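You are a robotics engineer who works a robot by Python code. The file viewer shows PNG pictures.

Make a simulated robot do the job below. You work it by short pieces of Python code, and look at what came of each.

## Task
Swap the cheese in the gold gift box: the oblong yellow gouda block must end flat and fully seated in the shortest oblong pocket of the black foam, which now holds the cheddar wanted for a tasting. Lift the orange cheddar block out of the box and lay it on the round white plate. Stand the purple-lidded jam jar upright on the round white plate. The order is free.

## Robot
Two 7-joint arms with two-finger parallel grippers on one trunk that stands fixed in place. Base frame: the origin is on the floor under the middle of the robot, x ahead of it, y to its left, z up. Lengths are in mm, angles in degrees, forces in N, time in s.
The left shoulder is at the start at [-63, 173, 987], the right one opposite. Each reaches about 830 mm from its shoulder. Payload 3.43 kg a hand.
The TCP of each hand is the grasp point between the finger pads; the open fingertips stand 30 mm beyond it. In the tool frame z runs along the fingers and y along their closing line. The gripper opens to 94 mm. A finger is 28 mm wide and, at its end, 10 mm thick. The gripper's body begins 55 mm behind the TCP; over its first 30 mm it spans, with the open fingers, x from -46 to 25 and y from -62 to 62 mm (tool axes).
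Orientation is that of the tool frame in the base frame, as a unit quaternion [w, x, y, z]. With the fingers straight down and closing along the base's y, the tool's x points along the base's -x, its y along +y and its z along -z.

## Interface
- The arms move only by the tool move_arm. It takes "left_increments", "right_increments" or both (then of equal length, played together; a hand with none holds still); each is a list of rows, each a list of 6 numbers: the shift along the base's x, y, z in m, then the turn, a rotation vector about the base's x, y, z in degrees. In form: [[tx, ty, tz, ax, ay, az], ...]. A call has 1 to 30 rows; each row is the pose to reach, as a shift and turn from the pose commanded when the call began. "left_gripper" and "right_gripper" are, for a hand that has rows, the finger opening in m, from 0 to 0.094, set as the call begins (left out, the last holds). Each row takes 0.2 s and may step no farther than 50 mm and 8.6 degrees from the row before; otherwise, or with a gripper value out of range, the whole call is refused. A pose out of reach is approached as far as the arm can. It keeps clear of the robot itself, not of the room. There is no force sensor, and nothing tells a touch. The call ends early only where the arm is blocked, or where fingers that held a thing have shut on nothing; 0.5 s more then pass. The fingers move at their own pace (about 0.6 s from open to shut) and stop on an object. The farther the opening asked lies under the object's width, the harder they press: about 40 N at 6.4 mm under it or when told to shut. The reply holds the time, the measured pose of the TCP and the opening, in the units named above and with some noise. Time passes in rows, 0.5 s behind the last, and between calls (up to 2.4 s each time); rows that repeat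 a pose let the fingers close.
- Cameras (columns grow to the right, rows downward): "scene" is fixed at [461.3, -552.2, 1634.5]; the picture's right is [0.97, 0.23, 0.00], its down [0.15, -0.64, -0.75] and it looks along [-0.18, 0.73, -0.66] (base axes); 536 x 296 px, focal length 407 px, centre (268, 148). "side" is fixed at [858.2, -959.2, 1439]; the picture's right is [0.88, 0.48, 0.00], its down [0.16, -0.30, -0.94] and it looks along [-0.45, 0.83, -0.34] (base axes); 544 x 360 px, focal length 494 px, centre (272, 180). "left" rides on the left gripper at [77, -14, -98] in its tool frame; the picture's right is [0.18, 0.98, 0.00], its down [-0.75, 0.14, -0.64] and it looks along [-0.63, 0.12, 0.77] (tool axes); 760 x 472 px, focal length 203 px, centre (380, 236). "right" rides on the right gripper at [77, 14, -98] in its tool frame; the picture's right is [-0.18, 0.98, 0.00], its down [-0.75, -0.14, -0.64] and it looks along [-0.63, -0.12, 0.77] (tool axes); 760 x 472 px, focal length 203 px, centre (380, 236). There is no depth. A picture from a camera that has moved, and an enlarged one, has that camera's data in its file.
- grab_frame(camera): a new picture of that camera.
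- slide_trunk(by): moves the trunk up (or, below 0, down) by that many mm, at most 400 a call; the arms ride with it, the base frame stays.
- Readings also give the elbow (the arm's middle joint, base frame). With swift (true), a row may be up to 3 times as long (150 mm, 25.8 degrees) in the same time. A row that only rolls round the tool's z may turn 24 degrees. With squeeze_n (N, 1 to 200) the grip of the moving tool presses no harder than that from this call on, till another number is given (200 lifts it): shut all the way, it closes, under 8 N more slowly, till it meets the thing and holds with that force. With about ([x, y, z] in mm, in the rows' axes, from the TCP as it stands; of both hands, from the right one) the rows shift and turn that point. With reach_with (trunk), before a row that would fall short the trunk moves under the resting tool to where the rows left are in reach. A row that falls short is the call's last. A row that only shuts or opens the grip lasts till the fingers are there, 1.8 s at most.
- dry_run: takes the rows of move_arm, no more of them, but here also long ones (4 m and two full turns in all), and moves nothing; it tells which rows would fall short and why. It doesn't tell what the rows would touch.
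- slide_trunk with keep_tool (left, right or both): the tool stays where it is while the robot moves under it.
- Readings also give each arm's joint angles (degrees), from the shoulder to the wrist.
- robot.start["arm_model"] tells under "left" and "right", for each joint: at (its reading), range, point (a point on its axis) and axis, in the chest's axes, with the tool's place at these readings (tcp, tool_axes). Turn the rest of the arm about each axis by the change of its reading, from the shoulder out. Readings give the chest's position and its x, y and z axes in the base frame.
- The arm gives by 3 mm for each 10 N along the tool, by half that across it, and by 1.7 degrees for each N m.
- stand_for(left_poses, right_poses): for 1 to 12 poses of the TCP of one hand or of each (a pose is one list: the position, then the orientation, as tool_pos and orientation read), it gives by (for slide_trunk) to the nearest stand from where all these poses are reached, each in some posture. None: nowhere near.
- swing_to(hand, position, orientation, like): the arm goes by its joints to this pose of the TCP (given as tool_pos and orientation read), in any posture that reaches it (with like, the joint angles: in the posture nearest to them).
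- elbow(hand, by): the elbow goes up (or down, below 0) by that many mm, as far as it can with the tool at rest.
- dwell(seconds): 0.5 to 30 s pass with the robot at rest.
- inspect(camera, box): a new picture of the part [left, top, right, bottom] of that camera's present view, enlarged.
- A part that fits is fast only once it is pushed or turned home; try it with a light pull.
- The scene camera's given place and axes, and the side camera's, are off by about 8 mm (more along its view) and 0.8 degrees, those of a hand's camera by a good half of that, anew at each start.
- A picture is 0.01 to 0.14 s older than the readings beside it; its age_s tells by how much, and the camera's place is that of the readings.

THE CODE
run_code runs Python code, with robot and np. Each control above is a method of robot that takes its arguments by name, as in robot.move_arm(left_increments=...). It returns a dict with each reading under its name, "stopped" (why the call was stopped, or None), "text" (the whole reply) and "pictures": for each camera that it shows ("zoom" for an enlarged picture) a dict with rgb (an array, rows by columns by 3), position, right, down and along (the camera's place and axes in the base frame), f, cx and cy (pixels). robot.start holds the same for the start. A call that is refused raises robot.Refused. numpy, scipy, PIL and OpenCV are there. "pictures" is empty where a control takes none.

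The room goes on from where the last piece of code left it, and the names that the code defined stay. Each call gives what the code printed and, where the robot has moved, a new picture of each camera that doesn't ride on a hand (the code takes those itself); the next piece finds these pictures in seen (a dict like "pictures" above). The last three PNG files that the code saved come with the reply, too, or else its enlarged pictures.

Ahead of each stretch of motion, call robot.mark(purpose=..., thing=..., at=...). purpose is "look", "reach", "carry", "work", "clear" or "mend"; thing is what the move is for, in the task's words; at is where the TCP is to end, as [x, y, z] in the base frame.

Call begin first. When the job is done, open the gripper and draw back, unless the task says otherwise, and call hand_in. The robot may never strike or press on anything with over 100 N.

Request:
begin()

```text
The code runs in /workdir/runs/start0.
t: 0.0
left_tool_pos: [299.9, 306.8, 1192.1]
left_orientation: [-0.001, 0.001, 1.0, 0.0]
left_finger_gap: 93.8
left_joint angles: [7.4, 1.4, 14.3, 63.8, -22.1, 106.7, -2.6]
left_elbow: [25.0, 282.2, 1280.3]
right_tool_pos: [187.7, -279.3, 1184.4]
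right_orientation: [0.0, 0.0, 1.0, 0.0]
right_finger_gap: 94.1
right_joint angles: [29.0, -23.6, 23.8, 90.9, -9.5, 99.4, -10.1]
right_elbow: [-92.8, -221.7, 1305.7]
trunk travel left (down, up): [-265.0, 70.0]
chest position: [-93.1, -0.1, 991.9]
chest axes: [[0.988, 0.0004, -0.1544], [-0.0004, 1.0, 0.0], [0.1544, 0.0001, 0.988]]
at 0 s; pictures: scene, side
```

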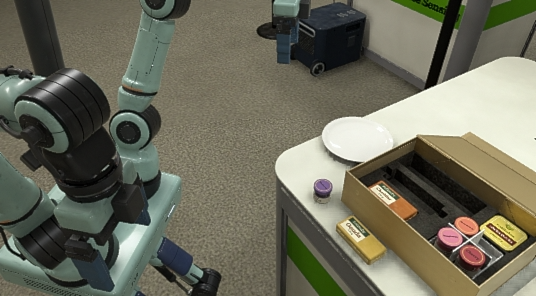

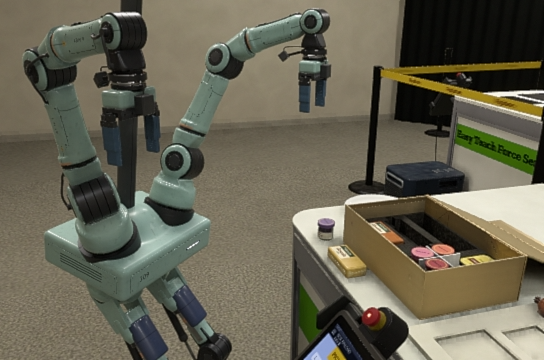

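```python
import json
from PIL import Image
print(robot.start.keys())
print(robot.start['arm_model'])
for k,v in robot.start['pictures'].items():
    print(k,{a:b for a,b in v.items() if a!='rgb'})
a=robot.inspect(camera='scene',box=[300,100,536,296])
print(a['text'])
b=robot.inspect(camera='side',box=[290,170,544,340])
print({a:b for a,b in b['pictures']['zoom'].items() if a!='rgb'}, b['pictures']['zoom']['rgb'].shape)
```

```text
dict_keys(['stopped', 'text', 't', 'left_tool_pos', 'left_orientation', 'left_finger_gap', 'left_joint angles', 'left_elbow', 'right_tool_pos', 'right_orientation', 'right_finger_gap', 'right_joint angles', 'right_elbow', 'trunk travel left (down, up)', 'chest position', 'chest axes', 'pictures', 'arm_model'])
{'left': {'at': [7.39, 1.41, 14.3, 63.78, -22.11, 106.68, -2.61], 'range': [[-129.0, 129.0], [-84.0, 118.0], [-147.0, 147.0], [2.0, 147.0], [-164.0, 164.0], [-115.0, 115.0], [-172.0, 172.0]], 'point': [[30.0, 119.2, -148.5], [30.0, 173.4, 0.0], [32.4, 206.9, 90.7], [73.1, 280.6, 303.1], [144.1, 297.7, 373.7], [326.5, 306.6, 461.0], [337.3, 306.6, 391.9]], 'axis': [[0.0, 0.3429, 0.9394], [-0.1286, 0.9316, -0.3401], [-0.0245, -0.3458, -0.938], [0.1203, 0.9304, -0.3461], [-0.9011, -0.044, -0.4313], [-0.0453, 0.9989, -0.0071], [-0.1545, 0.0001, 0.988]], 'slides': [False, False, False, False, False, False, False], 'tcp': [358.2, 306.6, 258.5], 'tool_axes': [[-0.988, -0.0004, -0.1545], [-0.0003, 1.0, -0.0001], [0.1545, -0.0001, -0.988]]}, 'right': {'at': [29.01, -23.57, 23.8, 90.86, -9.54, 99.41, -10.15], 'range': [[-129.0, 129.0], [-84.0, 118.0], [-147.0, 147.0], [2.0, 147.0], [-164.0, 164.0], [-115.0, 115.0], [-172.0, 172.0]], 'point': [[30.0, -119.2, -148.5], [30.0, -173.4, 0.0], [-3.8, -186.2, 89.7], [-49.8, -222.3, 310.6], [27.3, -243.6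, 373.3], [216.3, -278.8, 436.3], [227.1, -278.8, 367.2]], 'axis': [[0.0, 0.3429, -0.9394], [0.4849, 0.8215, 0.2999], [-0.3498, -0.1321, 0.9275], [0.1202, 0.9755, 0.1843], [0.9343, -0.1739, 0.3114], [0.1741, 0.9843, 0.0272], [0.1542, 0.0, -0.988]], 'slides': [False, False, False, False, False, False, False], 'tcp': [247.9, -278.8, 233.8], 'tool_axes': [[-0.988, 0.0001, -0.1542], [0.0001, 1.0, 0.0], [0.1542, 0.0, -0.988]]}}
scene {'position': array([ 461.3, -552.2, 1634.5]), 'right': array([0.9726, 0.2323, 0.    ]), 'down': array([ 0.1526, -0.639 , -0.7539]), 'along': array([-0.1752,  0.7333, -0.657 ]), 'f': 406.6, 'cx': 268.0, 'cy': 148.0, 'age_s': 0.041}
right {'position': array([ 111.2, -264. , 1282.8]), 'right': array([1.824e-01, 9.833e-01, 8.000e-04]), 'down': array([ 0.7534, -0.1402,  0.6425]), 'along': array([ 0.6318, -0.1167, -0.7663]), 'f': 203.2, 'cx': 380.0, 'cy': 236.0, 'age_s': 0.045}
left {'position': array([ 223.9,  293.6, 1290.2]), 'right': array([-1.841e-01,  9.829e-01,  6.000e-04]), 'down': array([0.7529, 0.1407, 0.6429]), 'along': array([ 0.6319,  0.1189, -0.7659]), 'f': 203.2, 'cx': 380.0, 'cy': 236.0, 'age_s': 0.028}
side {'position': array([ 858.2, -959.2, 1439. ]), 'right': array([0.8771, 0.4803, 0.    ]), 'down': array([ 0.1625, -0.2967, -0.941 ]), 'along': array([-0.4519,  0.8254, -0.3383]), 'f': 494.5, 'cx': 272.0, 'cy': 180.0, 'age_s': 0.034}
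1.51 times; it has an f, cx and cy of its own
{'position': array([ 858.2, -959.2, 1439. ]), 'right': array([0.8771, 0.4803, 0.    ]), 'down': array([ 0.1625, -0.2967, -0.941 ]), 'along': array([-0.4519,  0.8254, -0.3383]), 'f': 1047.3, 'cx': -32.0, 'cy': 21.2, 'age_s': 0.034} (360, 544, 3)
at 0 s; pictures: 002_zoom.png, 003_zoom.png
```

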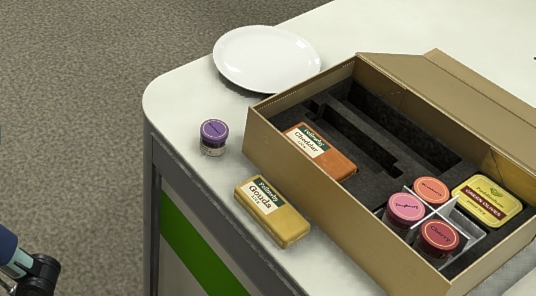

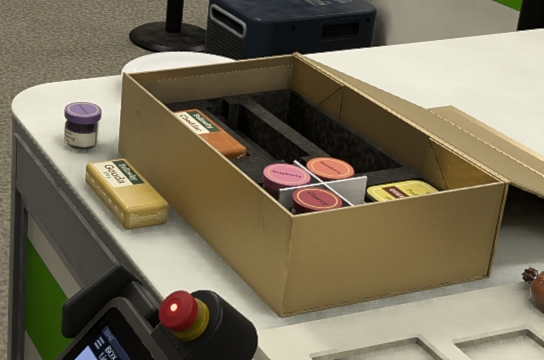

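```python
Z={}
def zoom(cam,box,name):
    r=robot.inspect(camera=cam,box=box); p=r['pictures']['zoom']; Z[name]=p
    return p
def save(p,name,s=1):
    im=Image.fromarray(p['rgb']); 
    if s!=1: im=im.resize((int(im.width*s),int(im.height*s)),Image.LANCZOS)
    im.save(name+'.png')
p=zoom('scene',[345,155,455,225],'s_ch'); save(p,'s_ch',2); print(p['f'],p['cx'],p['cy'],p['rgb'].shape)
p=zoom('side',[350,200,440,260],'d_ch'); save(p,'d_ch',2); print(p['f'],p['cx'],p['cy'],p['rgb'].shape)
p=robot.grab_frame(camera='left')['pictures']['left']; Z['L0']=p; save(p,'L0',1.5)
```

```text
1719.4 -290.2 -29.6 (296, 536, 3)
2967.3 -466.0 -120.0 (360, 544, 3)
at 0 s; pictures: s_ch.png, d_ch.png, L0.png
```

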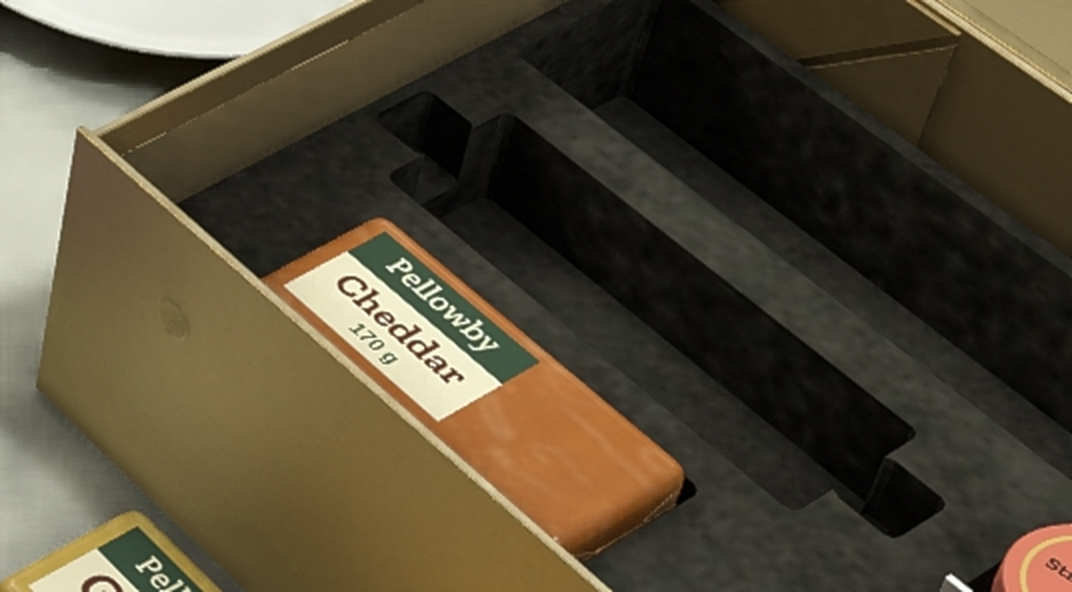

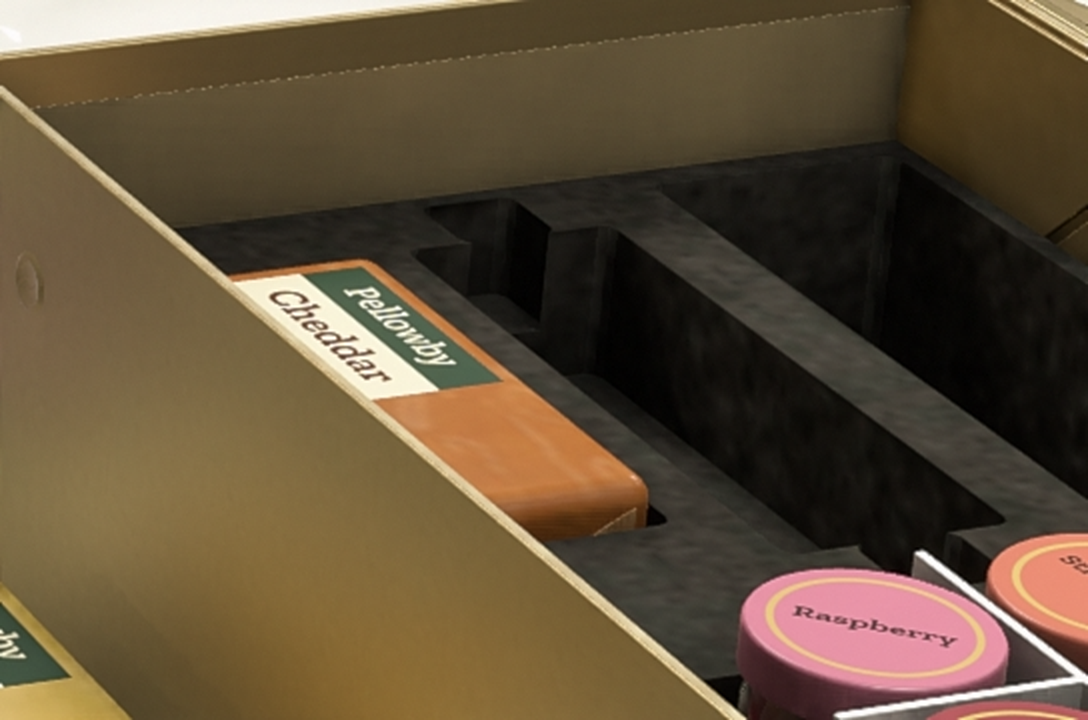

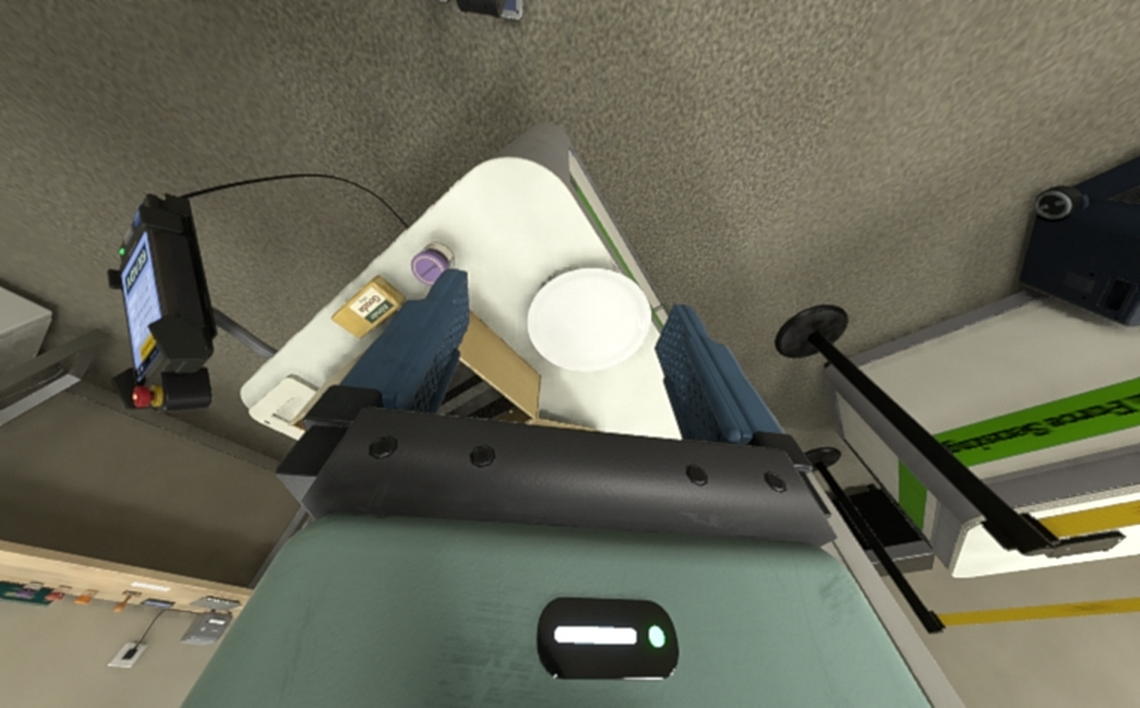

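```python
p=zoom('scene',[300,168,410,270],'s_g'); save(p,'s_g',2); print(p['f'],p['cx'],p['cy'],p['rgb'].shape)
p=zoom('side',[305,210,400,285],'d_g'); save(p,'d_g',2); print(p['f'],p['cx'],p['cy'],p['rgb'].shape)
p=zoom('left',[205,145,445,295],'l_g'); save(p,'l_g',1.5); print(p['f'],p['cx'],p['cy'],p['rgb'].shape)
```

```text
1180.0 15.5 -58.0 (296, 536, 3)
2373.8 -114.4 -144.0 (360, 544, 3)
639.6 553.1 286.3 (472, 760, 3)
at 0 s; pictures: s_g.png, d_g.png, l_g.png
```

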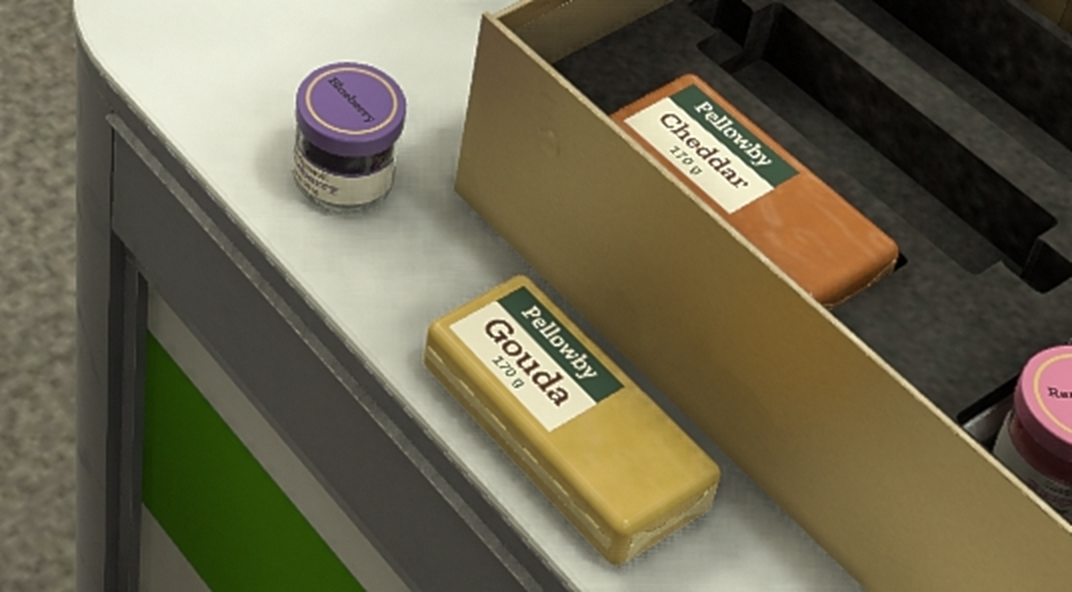

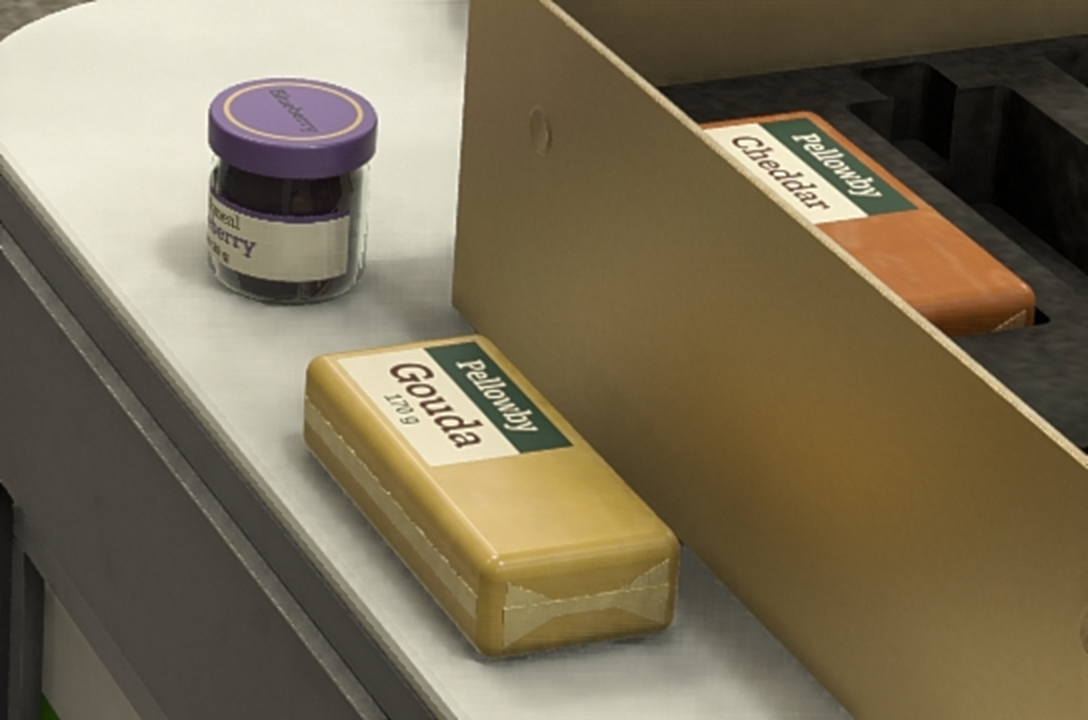

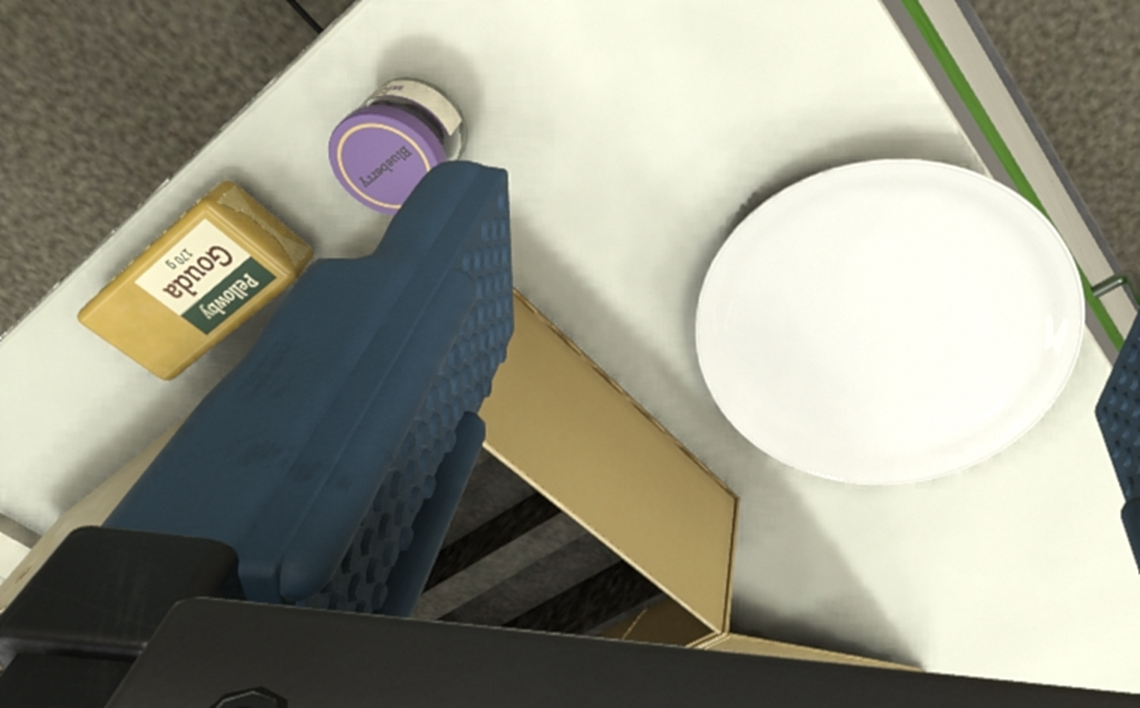

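```python
p=robot.grab_frame(camera='right')['pictures']['right']; Z['R0']=p; save(p,'R0',1.5)
p=zoom('scene',[310,108,430,178],'s_p'); save(p,'s_p',2); print(p['f'],p['cx'],p['cy'],p['rgb'].shape)
p=zoom('side',[335,180,535,325],'d_b'); save(p,'d_b',2); print(p['f'],p['cx'],p['cy'],p['rgb'].shape)
```

```text
1719.4 -163.3 169.1 (296, 536, 3)
1227.8 -131.3 0.0 (360, 544, 3)
at 0 s; pictures: R0.png, s_p.png, d_b.png
```

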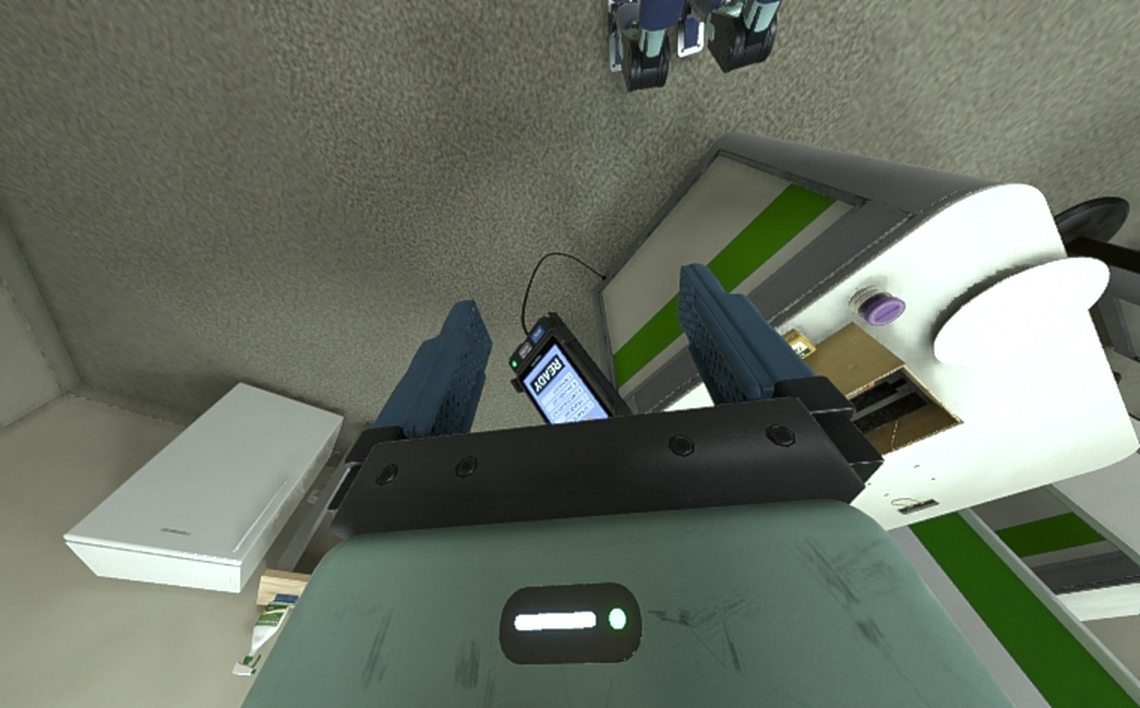

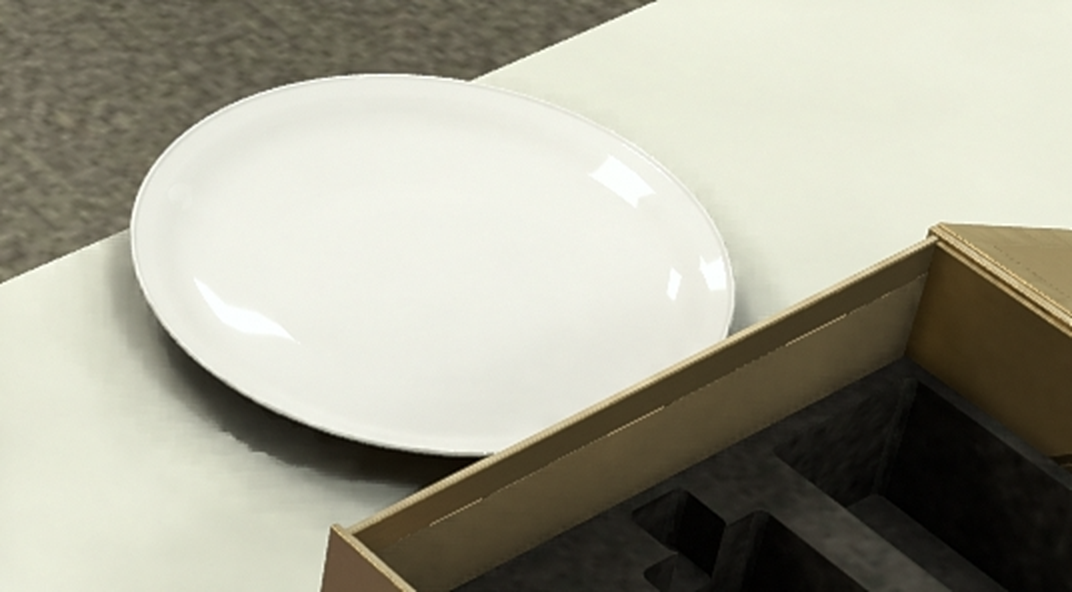

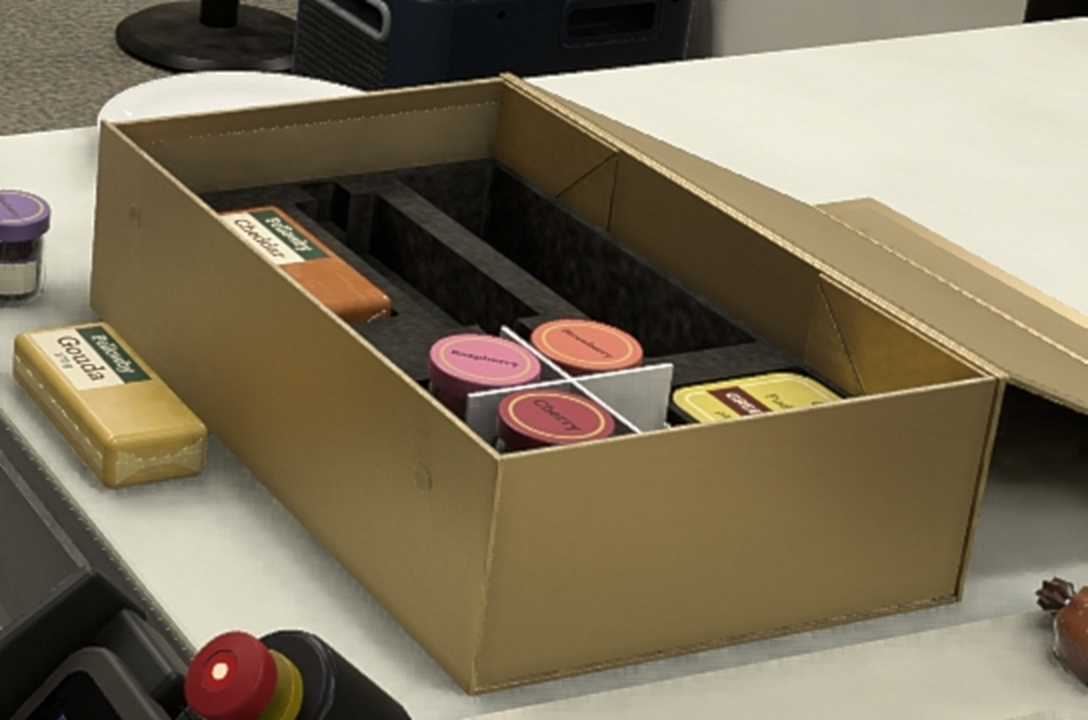

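```python
p=zoom('right',[505,150,750,310],'r_g'); save(p,'r_g',1.5); print(p['f'],p['cx'],p['cy'],p['rgb'].shape)
p=zoom('side',[270,55,360,120],'d_lf'); save(p,'d_lf',2); print(p['f'],p['cx'],p['cy'],p['rgb'].shape)
p=zoom('scene',[230,0,350,70],'s_lf'); save(p,'s_lf',2); print(p['f'],p['cx'],p['cy'],p['rgb'].shape)
```

```text
599.6 -350.1 253.7 (472, 760, 3)
2739.0 33.8 692.3 (360, 544, 3)
1719.4 175.0 625.8 (296, 536, 3)
at 0 s; pictures: r_g.png, d_lf.png, s_lf.png
```

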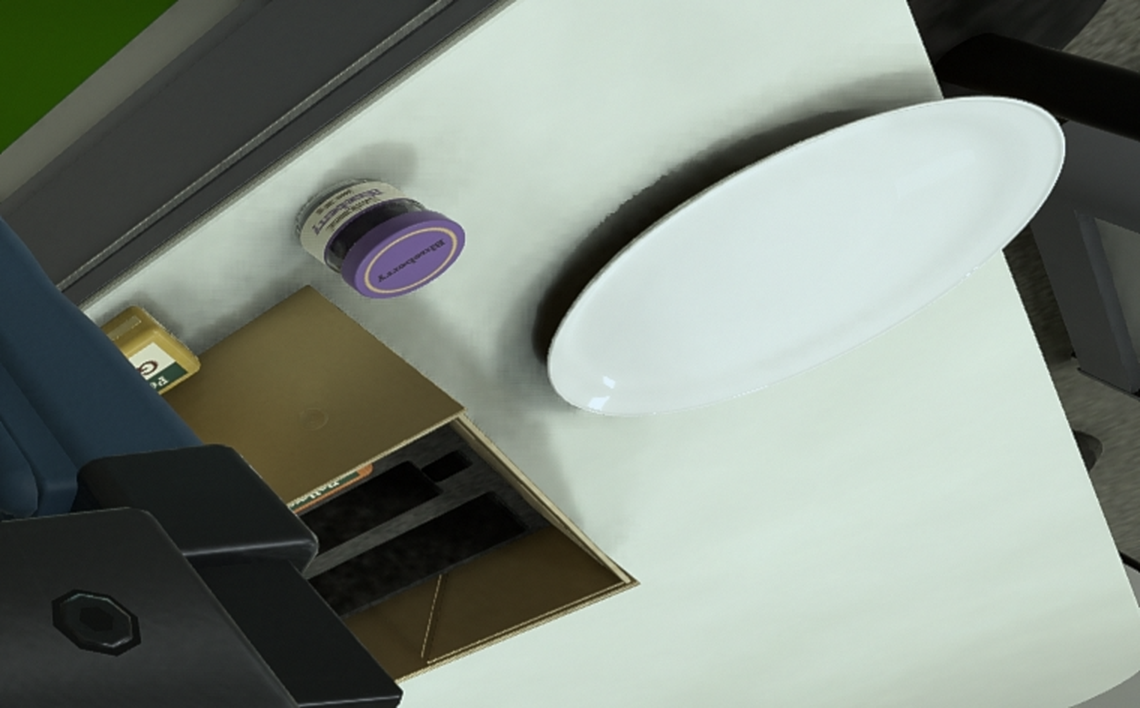

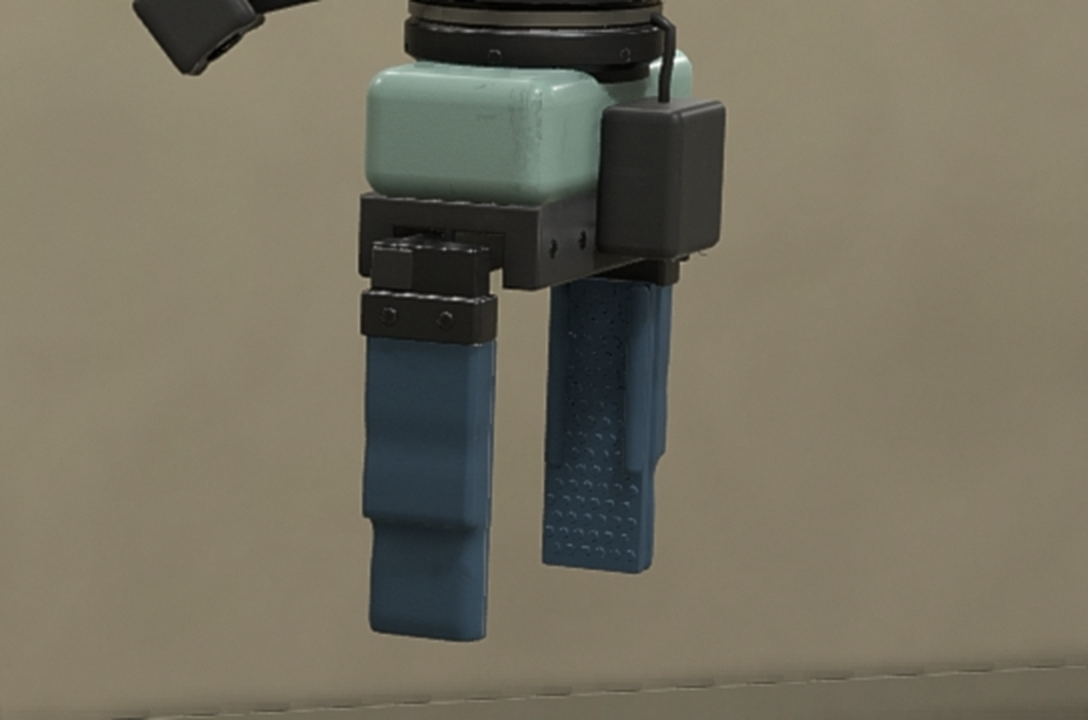

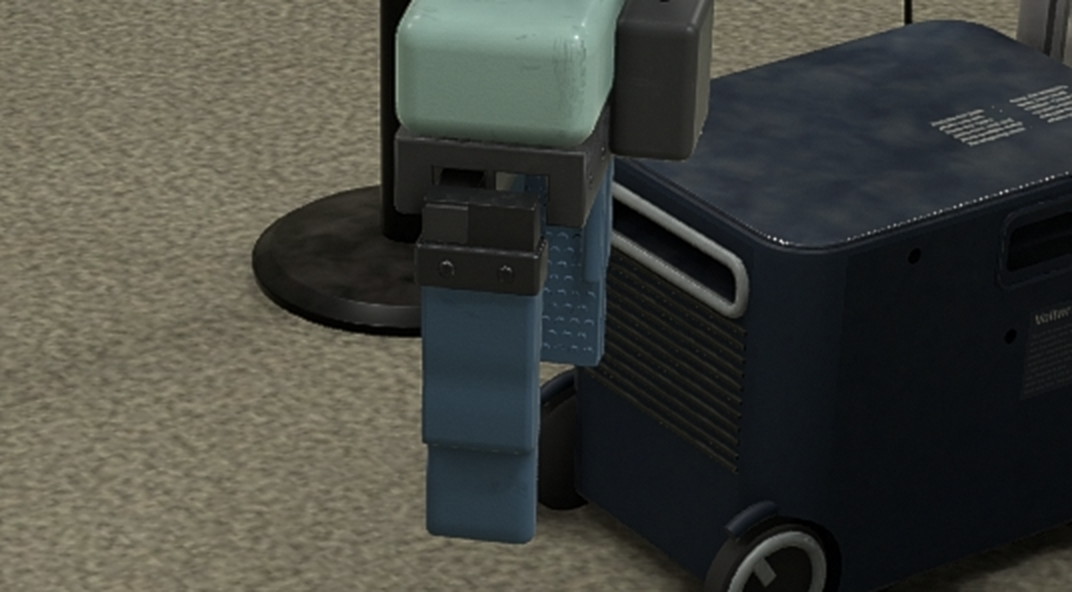

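```python
p=zoom('side',[80,80,190,175],'d_rf'); save(p,'d_rf',2); print(p['f'],p['cx'],p['cy'],p['rgb'].shape)
p=zoom('scene',[30,180,200,296],'s_rf'); save(p,'s_rf',2); print(p['f'],p['cx'],p['cy'],p['rgb'].shape)
p=zoom('scene',[390,190,536,296],'s_b'); save(p,'s_b',2); print(p['f'],p['cx'],p['cy'],p['rgb'].shape)
```

```text
1874.1 791.2 378.9 (360, 544, 3)
1037.6 658.4 -81.7 (296, 536, 3)
1135.5 -212.4 -117.3 (296, 536, 3)
at 0 s; pictures: d_rf.png, s_rf.png, s_b.png
```

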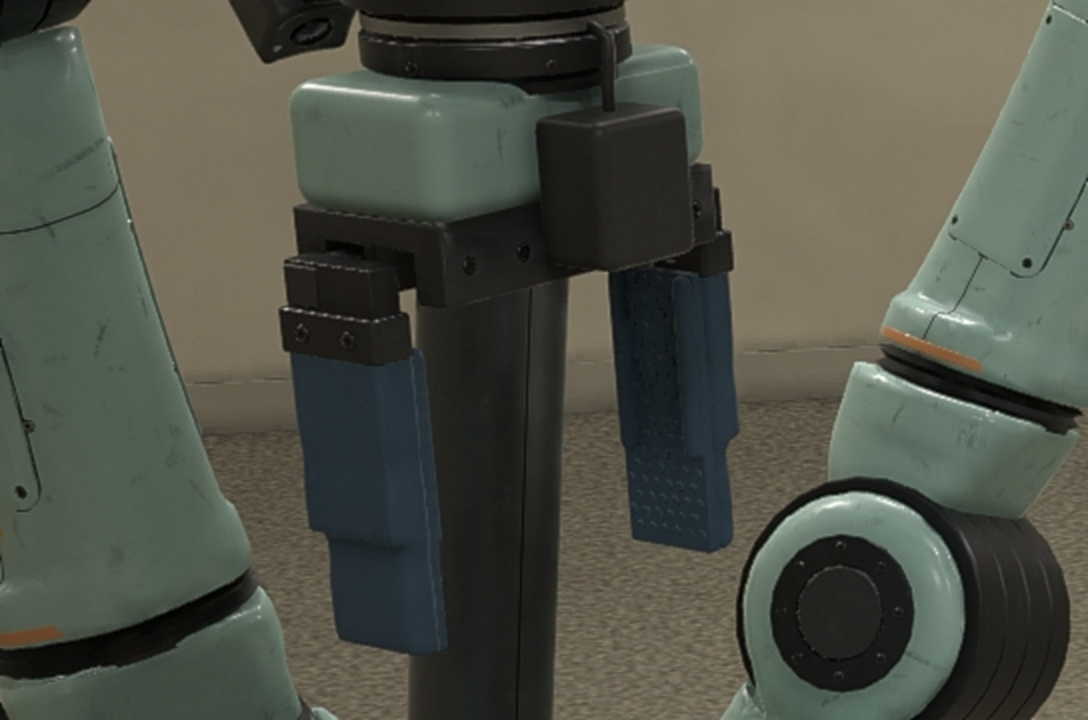

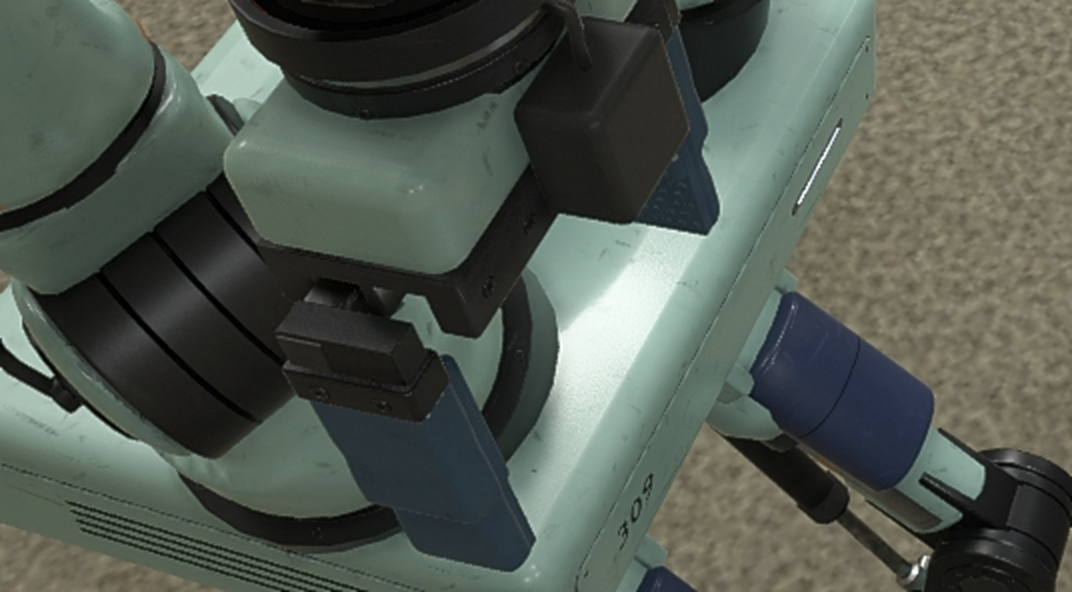

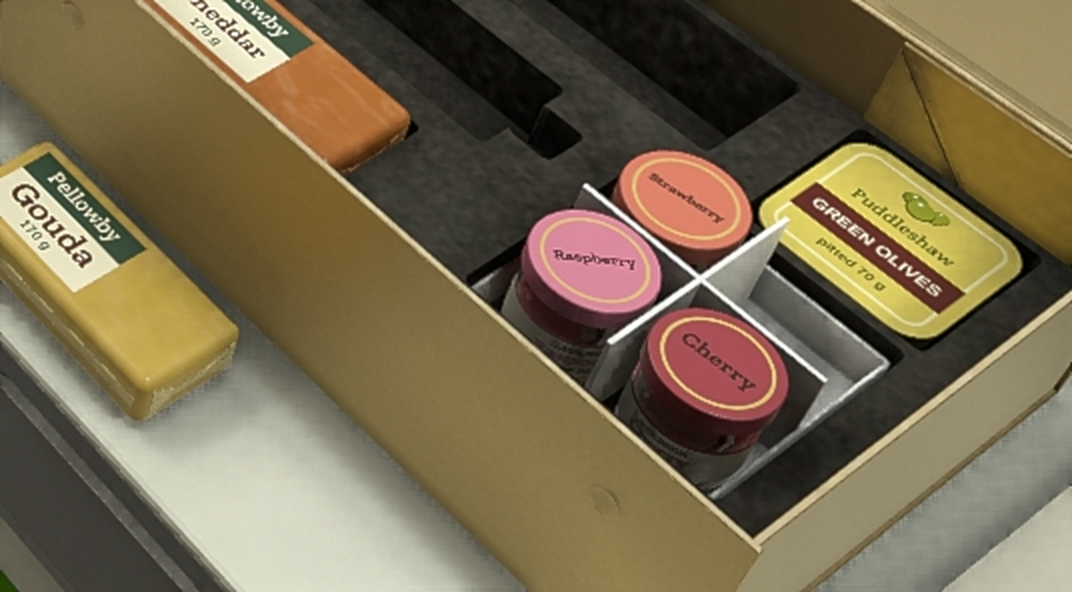

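```python
from scipy.spatial.transform import Rotation as Rot
from scipy.optimize import least_squares
np.set_printoptions(precision=1,suppress=True,linewidth=150)
SC={}  # display scale
CAM={}
for n in Z:
    c={'s':'scene','d':'side','l':'left','r':'right'}[n[0].lower()]; CAM[n]=c; SC[n]=2 if c in('scene','side') else 1.5
cams=['scene','side','left','right']
CORR={c:np.zeros(6) for c in cams}
def campose(n,corr=None):
    corr=corr or CORR
    p=Z[n]; R=np.array([p['right'],p['down'],p['along']]).T; e=corr[CAM[n]]
    return p['position']+R@e[:3], R@Rot.from_rotvec(np.radians(e[3:])).as_matrix()
def proj(n,X,corr=None):
    o,R=campose(n,corr); p=Z[n]; v=(np.asarray(X,float)-o)@R
    return np.stack([p['cx']+p['f']*v[...,0]/v[...,2],p['cy']+p['f']*v[...,1]/v[...,2]],-1)*SC[n]
def ray(n,uv):
    o,R=campose(n); p=Z[n]; u,v=np.array(uv)/SC[n]
    d=R@np.array([(u-p['cx'])/p['f'],(v-p['cy'])/p['f'],1]); return o,d/np.linalg.norm(d)
def onz(n,uv,z):
    o,d=ray(n,uv); return o+d*(z-o[2])/d[2]
def tri(obs):
    A=np.zeros((3,3));b=np.zeros(3)
    for n,uv in obs.items():
        o,d=ray(n,uv); M=np.eye(3)-np.outer(d,d); A+=M;b+=M@o
    return np.linalg.solve(A,b)
OBS={
'gA':{'s_g':(450,326),'d_g':(334,357),'l_g':(207,219)},
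'gB':{'s_g':(523,286),'d_g':(476,342),'l_g':(277,277),'r_g':(188,371)},
'gC':{'s_g':(624,387),'d_g':(572,446),'l_g':(208,335)},
'gD':{'s_g':(549,432),'d_g':(430,466),'l_g':(135,282)},
'jar':{'s_g':(351,100),'d_g':(293,111),'l_g':(384,165),'r_g':(411,260)},
'bFLt':{'s_ch':(81,129),'d_b':(104,121),'r_g':(465,410)},
'bFLb':{'s_g':(456,189),'d_g':(453,305),'r_g':(308,286)},
'bBLt':{'s_p':(934,237),'d_b':(503,78),'l_g':(724,633),'r_g':(631,582)},
'bFRt':{'s_b':(758,549),'d_b':(498,459)},
'mag':{'s_ch':(175,317),'d_ch':(29,280),'r_g':(314,420)},
'mag2':{'s_b':(603,499),'d_b':(423,476)},
'cB':{'s_ch':(385,233),'d_ch':(360,267)},
'cC':{'s_ch':(539,362),'d_ch':(502,380)},
'cE':{'s_ch':(348,252),'d_ch':(301,274)},
'cF':{'s_ch':(502,384),'d_ch':(439,390)},
'cross':{'s_b':(699,277),'d_b':(572,379)},
'rasp':{'s_b':(594,260),'d_b':(485,358)},
'straw':{'s_b':(686,199),'d_b':(587,343)},
}
KN=[]
def known(n,uv,X): KN.append((n,np.array(uv,float),np.array(X,float)))
known('d_lf',(592,567.5),(299.9,353.7,1162.1)); known('d_lf',(421,637),(299.9,250.4,1162.1))
known('s_lf',(480,539),(299.9,250.4,1162.1))
known('d_rf',(673,545.5),(187.7,-232.3,1154.4)); known('d_rf',(379,647),(187.7,-335.8,1154.4))
known('s_rf',(464,560),(187.7,-335.8,1154.4))
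def bundle():
    global P
    names=list(OBS); X0=np.array([tri(OBS[k]) for k in names])
    def res(x,show=False):
        corr={c:x[6*i:6*i+6] for i,c in enumerate(cams)}; X=x[24:].reshape(-1,3); r=[]
        for c in cams:
            s=1 if c in('scene','side') else .55
            r+=list(corr[c]/(s*np.array([5,5,8,.5,.5,.5])))
        def w(n,Xp):
            d=np.linalg.norm(Xp-Z[n]['position']); pxmm=Z[n]['f']*SC[n]/d
            return np.hypot(1.3,0.4*pxmm)
        for k,Xp in zip(names,X):
            for n,uv in OBS[k].items():
                e=proj(n,Xp,corr)-uv; r+=list(e/w(n,Xp))
                if show and np.abs(e).max()>2.5: print('  res',k,n,e)
        for n,uv,Xp in KN:
            e=proj(n,Xp,corr)-uv; r+=list(e/w(n,Xp)/1.5)
            if show: print('  known',n,e)
        return np.array(r)
    s=least_squares(res,np.r_[np.concatenate([CORR[c] for c in cams]),X0.ravel()])
    res(s.x,True)
    for i,c in enumerate(cams): CORR[c]=s.x[6*i:6*i+6]; print(c,np.round(CORR[c],2).tolist())
    cov=np.linalg.inv(s.jac.T@s.jac); sd=np.sqrt(np.diag(cov))[24:].reshape(-1,3)
    P=dict(zip(names,s.x[24:].reshape(-1,3)))
    for k,d in zip(names,sd): print(k,P[k],d)
bundle()
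```

```text
known d_lf [-0.8  0.2]
  known d_lf [ 1.  -0.1]
  known s_lf [-1.   0.2]
  known d_rf [-3.4  0.1]
  known d_rf [1.1 0.8]
  known s_rf [ 1.5 -0. ]
scene [-3.37, 3.58, 13.2, -0.25, -0.19, 0.48]
side [3.98, 1.27, -2.51, 0.23, 0.09, -0.62]
left [-0.45, -2.9, 1.8, 0.2, -0.18, 0.47]
right [-3.05, -0.82, 0.15, -0.26, 0.29, -0.5]
gA [476.2  50.3 887.6] [1.2 1.5 1.5]
gB [503.   76.6 887.1] [1.2 1.5 1.5]
gC [543.7  36.1 887.4] [1.2 1.6 1.6]
gD [517.5   8.9 887.6] [1.2 1.5 1.5]
jar [424.5 141.7 908.1] [1.1 1.6 1.3]
bFLt [472.9 145.9 964.9] [1.  1.7 1.4]
bFLb [472.7 145.1 860.5] [1.2 1.8 1.5]
bBLt [636.3 310.3 964.1] [1.1 2.2 1.6]
bFRt [ 725.5 -100.4  966.7] [1.6 1.8 2.2]
mag [504.3 113.1 932.5] [1.  1.6 1.4]
mag2 [692.2 -69.4 933.2] [1.5 1.9 2.2]
cB [559.4 160.7 929.3] [1.1 2.1 1.7]
cC [600.6 121.1 929.5] [1.1 2.  1.8]
cE [549.7 151.3 929.1] [1.1 2.1 1.7]
cF [590.9 111.1 929.2] [1.1 2.  1.7]
cross [730.8  23.4 943.9] [1.5 2.2 2.2]
rasp [694.6  22.  944.9] [1.4 2.1 2.1]
straw [730.2  58.1 945.1] [1.4 2.3 2.2]
at 0 s; pictures: none, as the robot has not moved
```

```python
ang=np.radians(-44.4); U=np.array([np.cos(ang),np.sin(ang),0]); V=np.array([-np.sin(ang),np.cos(ang),0]); O=np.array([472.9,145.9,0])
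def bx(X): X=np.asarray(X)-O; return np.array([X@U,X@V,X[2]])
def xb(u,v,z): return O+u*U+v*V+np.array([0,0,z])
for k in P: print(k,bx(P[k]))
print('pocket corner',bx(tri({'s_ch':(697,492),'d_ch':(667,522)})))
print('mid pocket c',bx(tri({'s_ch':(916,435),'d_ch':(1005,522)})),bx(tri({'s_ch':(508,113),'d_ch':(607,226)})),bx(tri({'s_ch':(389,176),'d_ch':(412,252)})))
print('mid pocket floor',bx(tri({'s_ch':(487,198),'d_ch':(590,374)})))
for uv in [(284,286),(439,421)]: print('c label',bx(onz('s_ch',uv,929.3)))
for uv in [(265,277),(365,222),(392,222),(540,345),(680,465)]: print('c edge',bx(onz('s_ch',uv,928)))
for uv in [(440,317),(510,278),(535,283),(715,462)]: print('g edge',bx(onz('s_g',uv,886.3)))
for uv in [(428,368),(610,560),(630,562),(708,512)]: print('g bottom',bx(onz('s_g',uv,861)))
for uv in [(307,445),(478,650),(495,657),(665,631)]: print('g bottom d',bx(onz('d_g',uv,861)))
for uv in [(80,320),(160,378),(82,310),(200,202)]: print('g top l',bx(onz('l_g',uv,886.3)))
# plate circle
PL={'s_p':[(131,230),(160,153),(230,103),(380,73),(480,82),(600,122),(700,203),(734,290),(470,456),(330,432),(220,378),(150,303)],
'l_g':[(696,330),(730,233),(800,180),(900,159),(1000,183),(1060,235),(1084,310),(1050,400),(970,463),(870,485),(780,463),(720,405)],
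'r_g':[(548,370),(580,311),(700,195),(850,124),(980,96),(1065,145),(1004,248),(610,415)],
'd_b':[(97,120),(130,89),(230,71),(350,87)]}
def rs(x):
    return [np.linalg.norm(onz(n,uv,x[2])[:2]-x[:2])-x[3] for n in PL for uv in PL[n]]
s=least_squares(rs,[470,330,880,100]); print('plate',s.x,np.array(rs(s.x)))
for n,uvs in {'d_g':[(209,115),(377,120)],'s_g':[(296,102),(406,104)]}.items():
    print('jar lid',[np.linalg.norm(onz(n,uv,906)[:2]-P['jar'][:2]) for uv in uvs])
for z in (860,870,880,890,895,900,908): print(z,proj('d_g',[424.5+8,141.7-20,z]))
```

```text
gA [ 69.3 -66.  887.6]
gB [ 70.  -28.4 887.1]
gC [127.5 -28.9 887.4]
gD [127.7 -66.6 887.6]
jar [-31.7 -36.9 908.1]
bFLt [ -0.    0.  964.9]
bFLb [  0.4  -0.7 860.5]
bBLt [  1.7 231.8 964.1]
bFRt [352.8   0.8 966.7]
mag [ 45.4  -1.5 932.5]
mag2 [307.3  -0.4 933.2]
cB [ 51.4  71.1 929.3]
cC [108.6  71.6 929.5]
cE [ 51.1  57.6 929.1]
cF [108.7  57.7 929.2]
cross [269.9  92.9 943.9]
rasp [245.1  66.6 944.9]
straw [245.3 117.2 945.1]
pocket corner [158.4  79.8 921.2]
mid pocket c [176.3 142.9 921.4] [ 30.4 142.4 921. ] [ 30.   95.7 920.3]
mid pocket floor [ 31.5 141.7 886.8]
c label [ 51.1  33.6 929.3]
c label [108.9  34.3 929.3]
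c edge [ 45.   32.6 928. ]
c edge [ 44.5  70.4 928. ]
c edge [ 48.5  76.7 928. ]
c edge [103.5  77.4 928. ]
c edge [152.9  77.1 928. ]
g edge [ 63.5 -65.4 886.3]
g edge [ 63.5 -29.6 886.3]
g edge [ 70.7 -23.  886.3]
g edge [170.1 -23.4 886.3]
g bottom [ 66.5 -70.6 861. ]
g bottom [170.1 -70.  861. ]
g bottom [174.6 -64.4 861. ]
g bottom [174.5 -25.  861. ]
g bottom d [ 64.5 -70.5 861. ]
g bottom d [168.3 -70.9 861. ]
g bottom d [172.3 -68.4 861. ]
g bottom d [172.4 -24.6 861. ]
g top l [171.8 -70.5 886.3]
g top l [173.4 -27.7 886.3]
g top l [165.2 -73.  886.3]
g top l [ 65.1 -72.3 886.3]
plate [493.4 373.1 881.2  99.1] [ 0.   0.9  0.8  0.3  0.5  1.2  0.6  0.7  0.9  0.4  0.3  0.1 -1.2 -0.2 -0.1 -0.1  0.4  0.5 -0.1 -2.9 -2.4  0.9  1.8 -1.3  1.1 -4.5  2.2  1.   0.7
 -1.4 -1.8  0.6 -0.4 -2.   1.   1.8]
jar lid [np.float64(22.30115780795841), np.float64(23.09519431151141)]
jar lid [np.float64(22.574614197556052), np.float64(22.990665950608246)]
860 [282.3 305.6]
870 [284.  272.2]
880 [285.8 238.6]
890 [287.5 204.8]
895 [288.4 187.9]
900 [289.3 170.9]
908 [290.7 143.6]
at 0 s; pictures: none, as the robot has not moved
```

```python
T=np.array([187.7,-279.3,1184.4])
for k,o in {'rail bottom':{'d_rf':(443,306),'s_rf':(478,337)},'rail top':{'d_rf':(444,226),'s_rf':(459,283)},
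 'holder bottom':{'d_rf':(381,365),'s_rf':(424,421)},'holder bottom left':{'d_rf':(283,350),'s_rf':(296,396)},'holder top':{'d_rf':(379,322),'s_rf':(412,392)},
 'slide top':{'d_rf':(371,271),'s_rf':(396,355)},'bolt':{'d_rf':(348,340),'s_rf':(384,406)},'step':{'d_rf':(310,528),'s_rf':(367,500)},'tip':{'d_rf':(340,639),'s_rf':(414,547)},
 'box':{'d_rf':(612,271),'s_rf':(630,222)}}.items():
    print(k,tri(o)-T)
def onplane(n,uv,p0,nrm):
    o,d=ray(n,uv); nrm=np.array(nrm,float); return o+d*((np.array(p0)-o)@nrm)/(d@nrm)
for uv in [(711,551),(732,543),(727,450),(738,432),(736,400),(729,275),(704,455),(733,268),(710,165),(713,230)]:
    print(uv,onplane('d_rf',uv,T+[13.5,0,0],[1,0,0])-T)
p=zoom('side',[128,100,178,160],'d_rf2'); CAM['d_rf2']='side'; SC['d_rf2']=2; save(p,'d_rf2',2)
p=zoom('side',[95,105,150,170],'d_rf3'); CAM['d_rf3']='side'; SC['d_rf3']=2; save(p,'d_rf3',2)
```

```text
rail bottom [ 23.  -46.8  55.9]
rail top [ 24.3 -45.9  74.9]
holder bottom [ 15.7 -61.8  43.8]
holder bottom left [-15.7 -62.4  43.6]
holder top [ 15.8 -61.2  54. ]
slide top [ 14.8 -60.4  65.8]
bolt [  8.3 -63.5  49.2]
step [-14.2 -61.2  -0.5]
tip [-14.3 -56.  -30.2]
box [ 43.9 -12.8  60.4]
(711, 551) [ 13.5  48.1 -29.7]
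(732, 543) [ 13.5  56.4 -29.6]
(727, 450) [13.5 56.9 -4.1]
(738, 432) [13.5 61.7 -0.2]
(736, 400) [13.5 61.7  8.5]
(729, 275) [13.5 62.2 42.1]
(704, 455) [13.5 47.9 -3.4]
(733, 268) [13.5 63.9 43.7]
(710, 165) [13.5 57.8 71.8]
(713, 230) [13.5 57.2 54.9]
at 0 s; pictures: d_rf2.png, d_rf3.png
```

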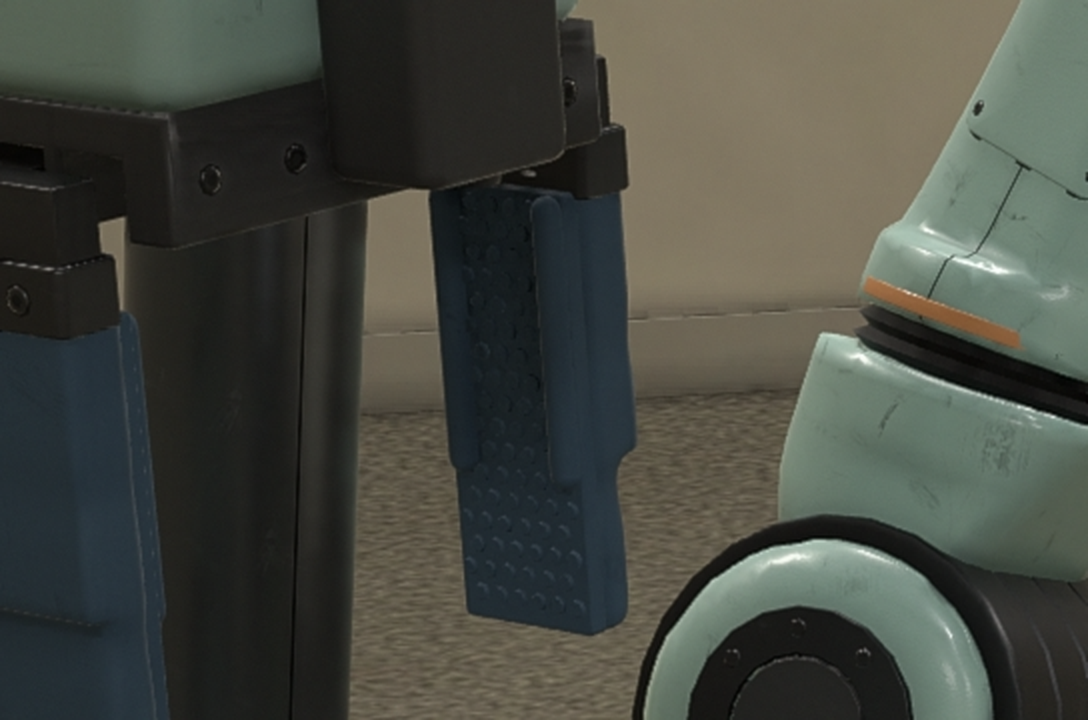

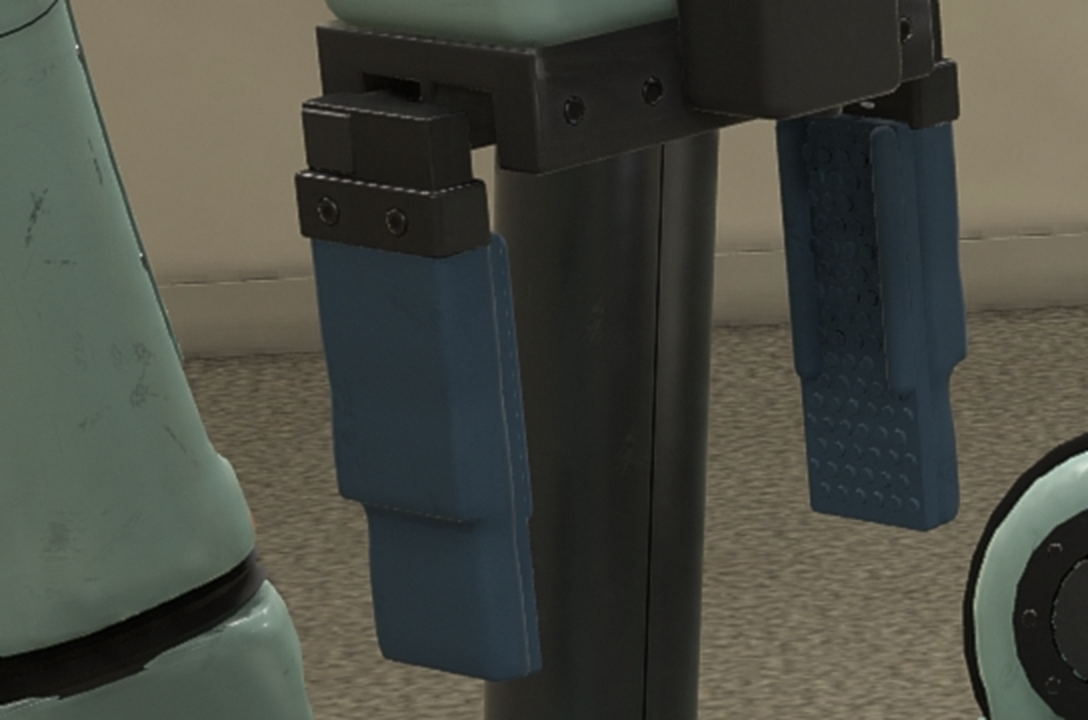

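```python
R0=Rot.from_quat([0,1,0,0])
def Rz(yaw): return Rot.from_euler('z',yaw,degrees=True)*R0
def q(R): x=R.as_quat(); return [float(x[3]),float(x[0]),float(x[1]),float(x[2])]
def fromq(w): return Rot.from_quat([w[1],w[2],w[3],w[0]])
def pose(p,R): return [float(a) for a in p]+q(R)
Rb=Rz(-44.4)
ch=xb(100.2,52.6,952); go=xb(118.5,-47.5,909)
print(ch,go)
L=[pose(ch,Rb),pose(ch+[0,0,85],Rb),pose(go,Rb),pose(go+[0,0,125],Rb),pose([424.5,141.7,915],Rb),pose([510,390,915],Rb),pose([510,390,1030],Rb)]
for l in L: print(np.array(l[:3]),robot.stand_for(left_poses=[l])['text'])
print(robot.stand_for(left_poses=L))
print(robot.stand_for(right_poses=L[:4]))
```

```text
[581.3 113.4 952. ] [524.3  29.1 909. ]
[581.3 113.4 952. ] by: None
[ 581.3  113.4 1037. ] by: None
[524.3  29.1 909. ] by: None
[ 524.3   29.1 1034. ] by: None
[424.5 141.7 915. ] by: 0.0
[510. 390. 915.] by: None
[ 510.  390. 1030.] by: None
{'stopped': None, 'text': 'by: None', 'by': None, 'pictures': {}}
{'stopped': None, 'text': 'by: None', 'by': None, 'pictures': {}}
at 0 s; pictures: scene, side
```

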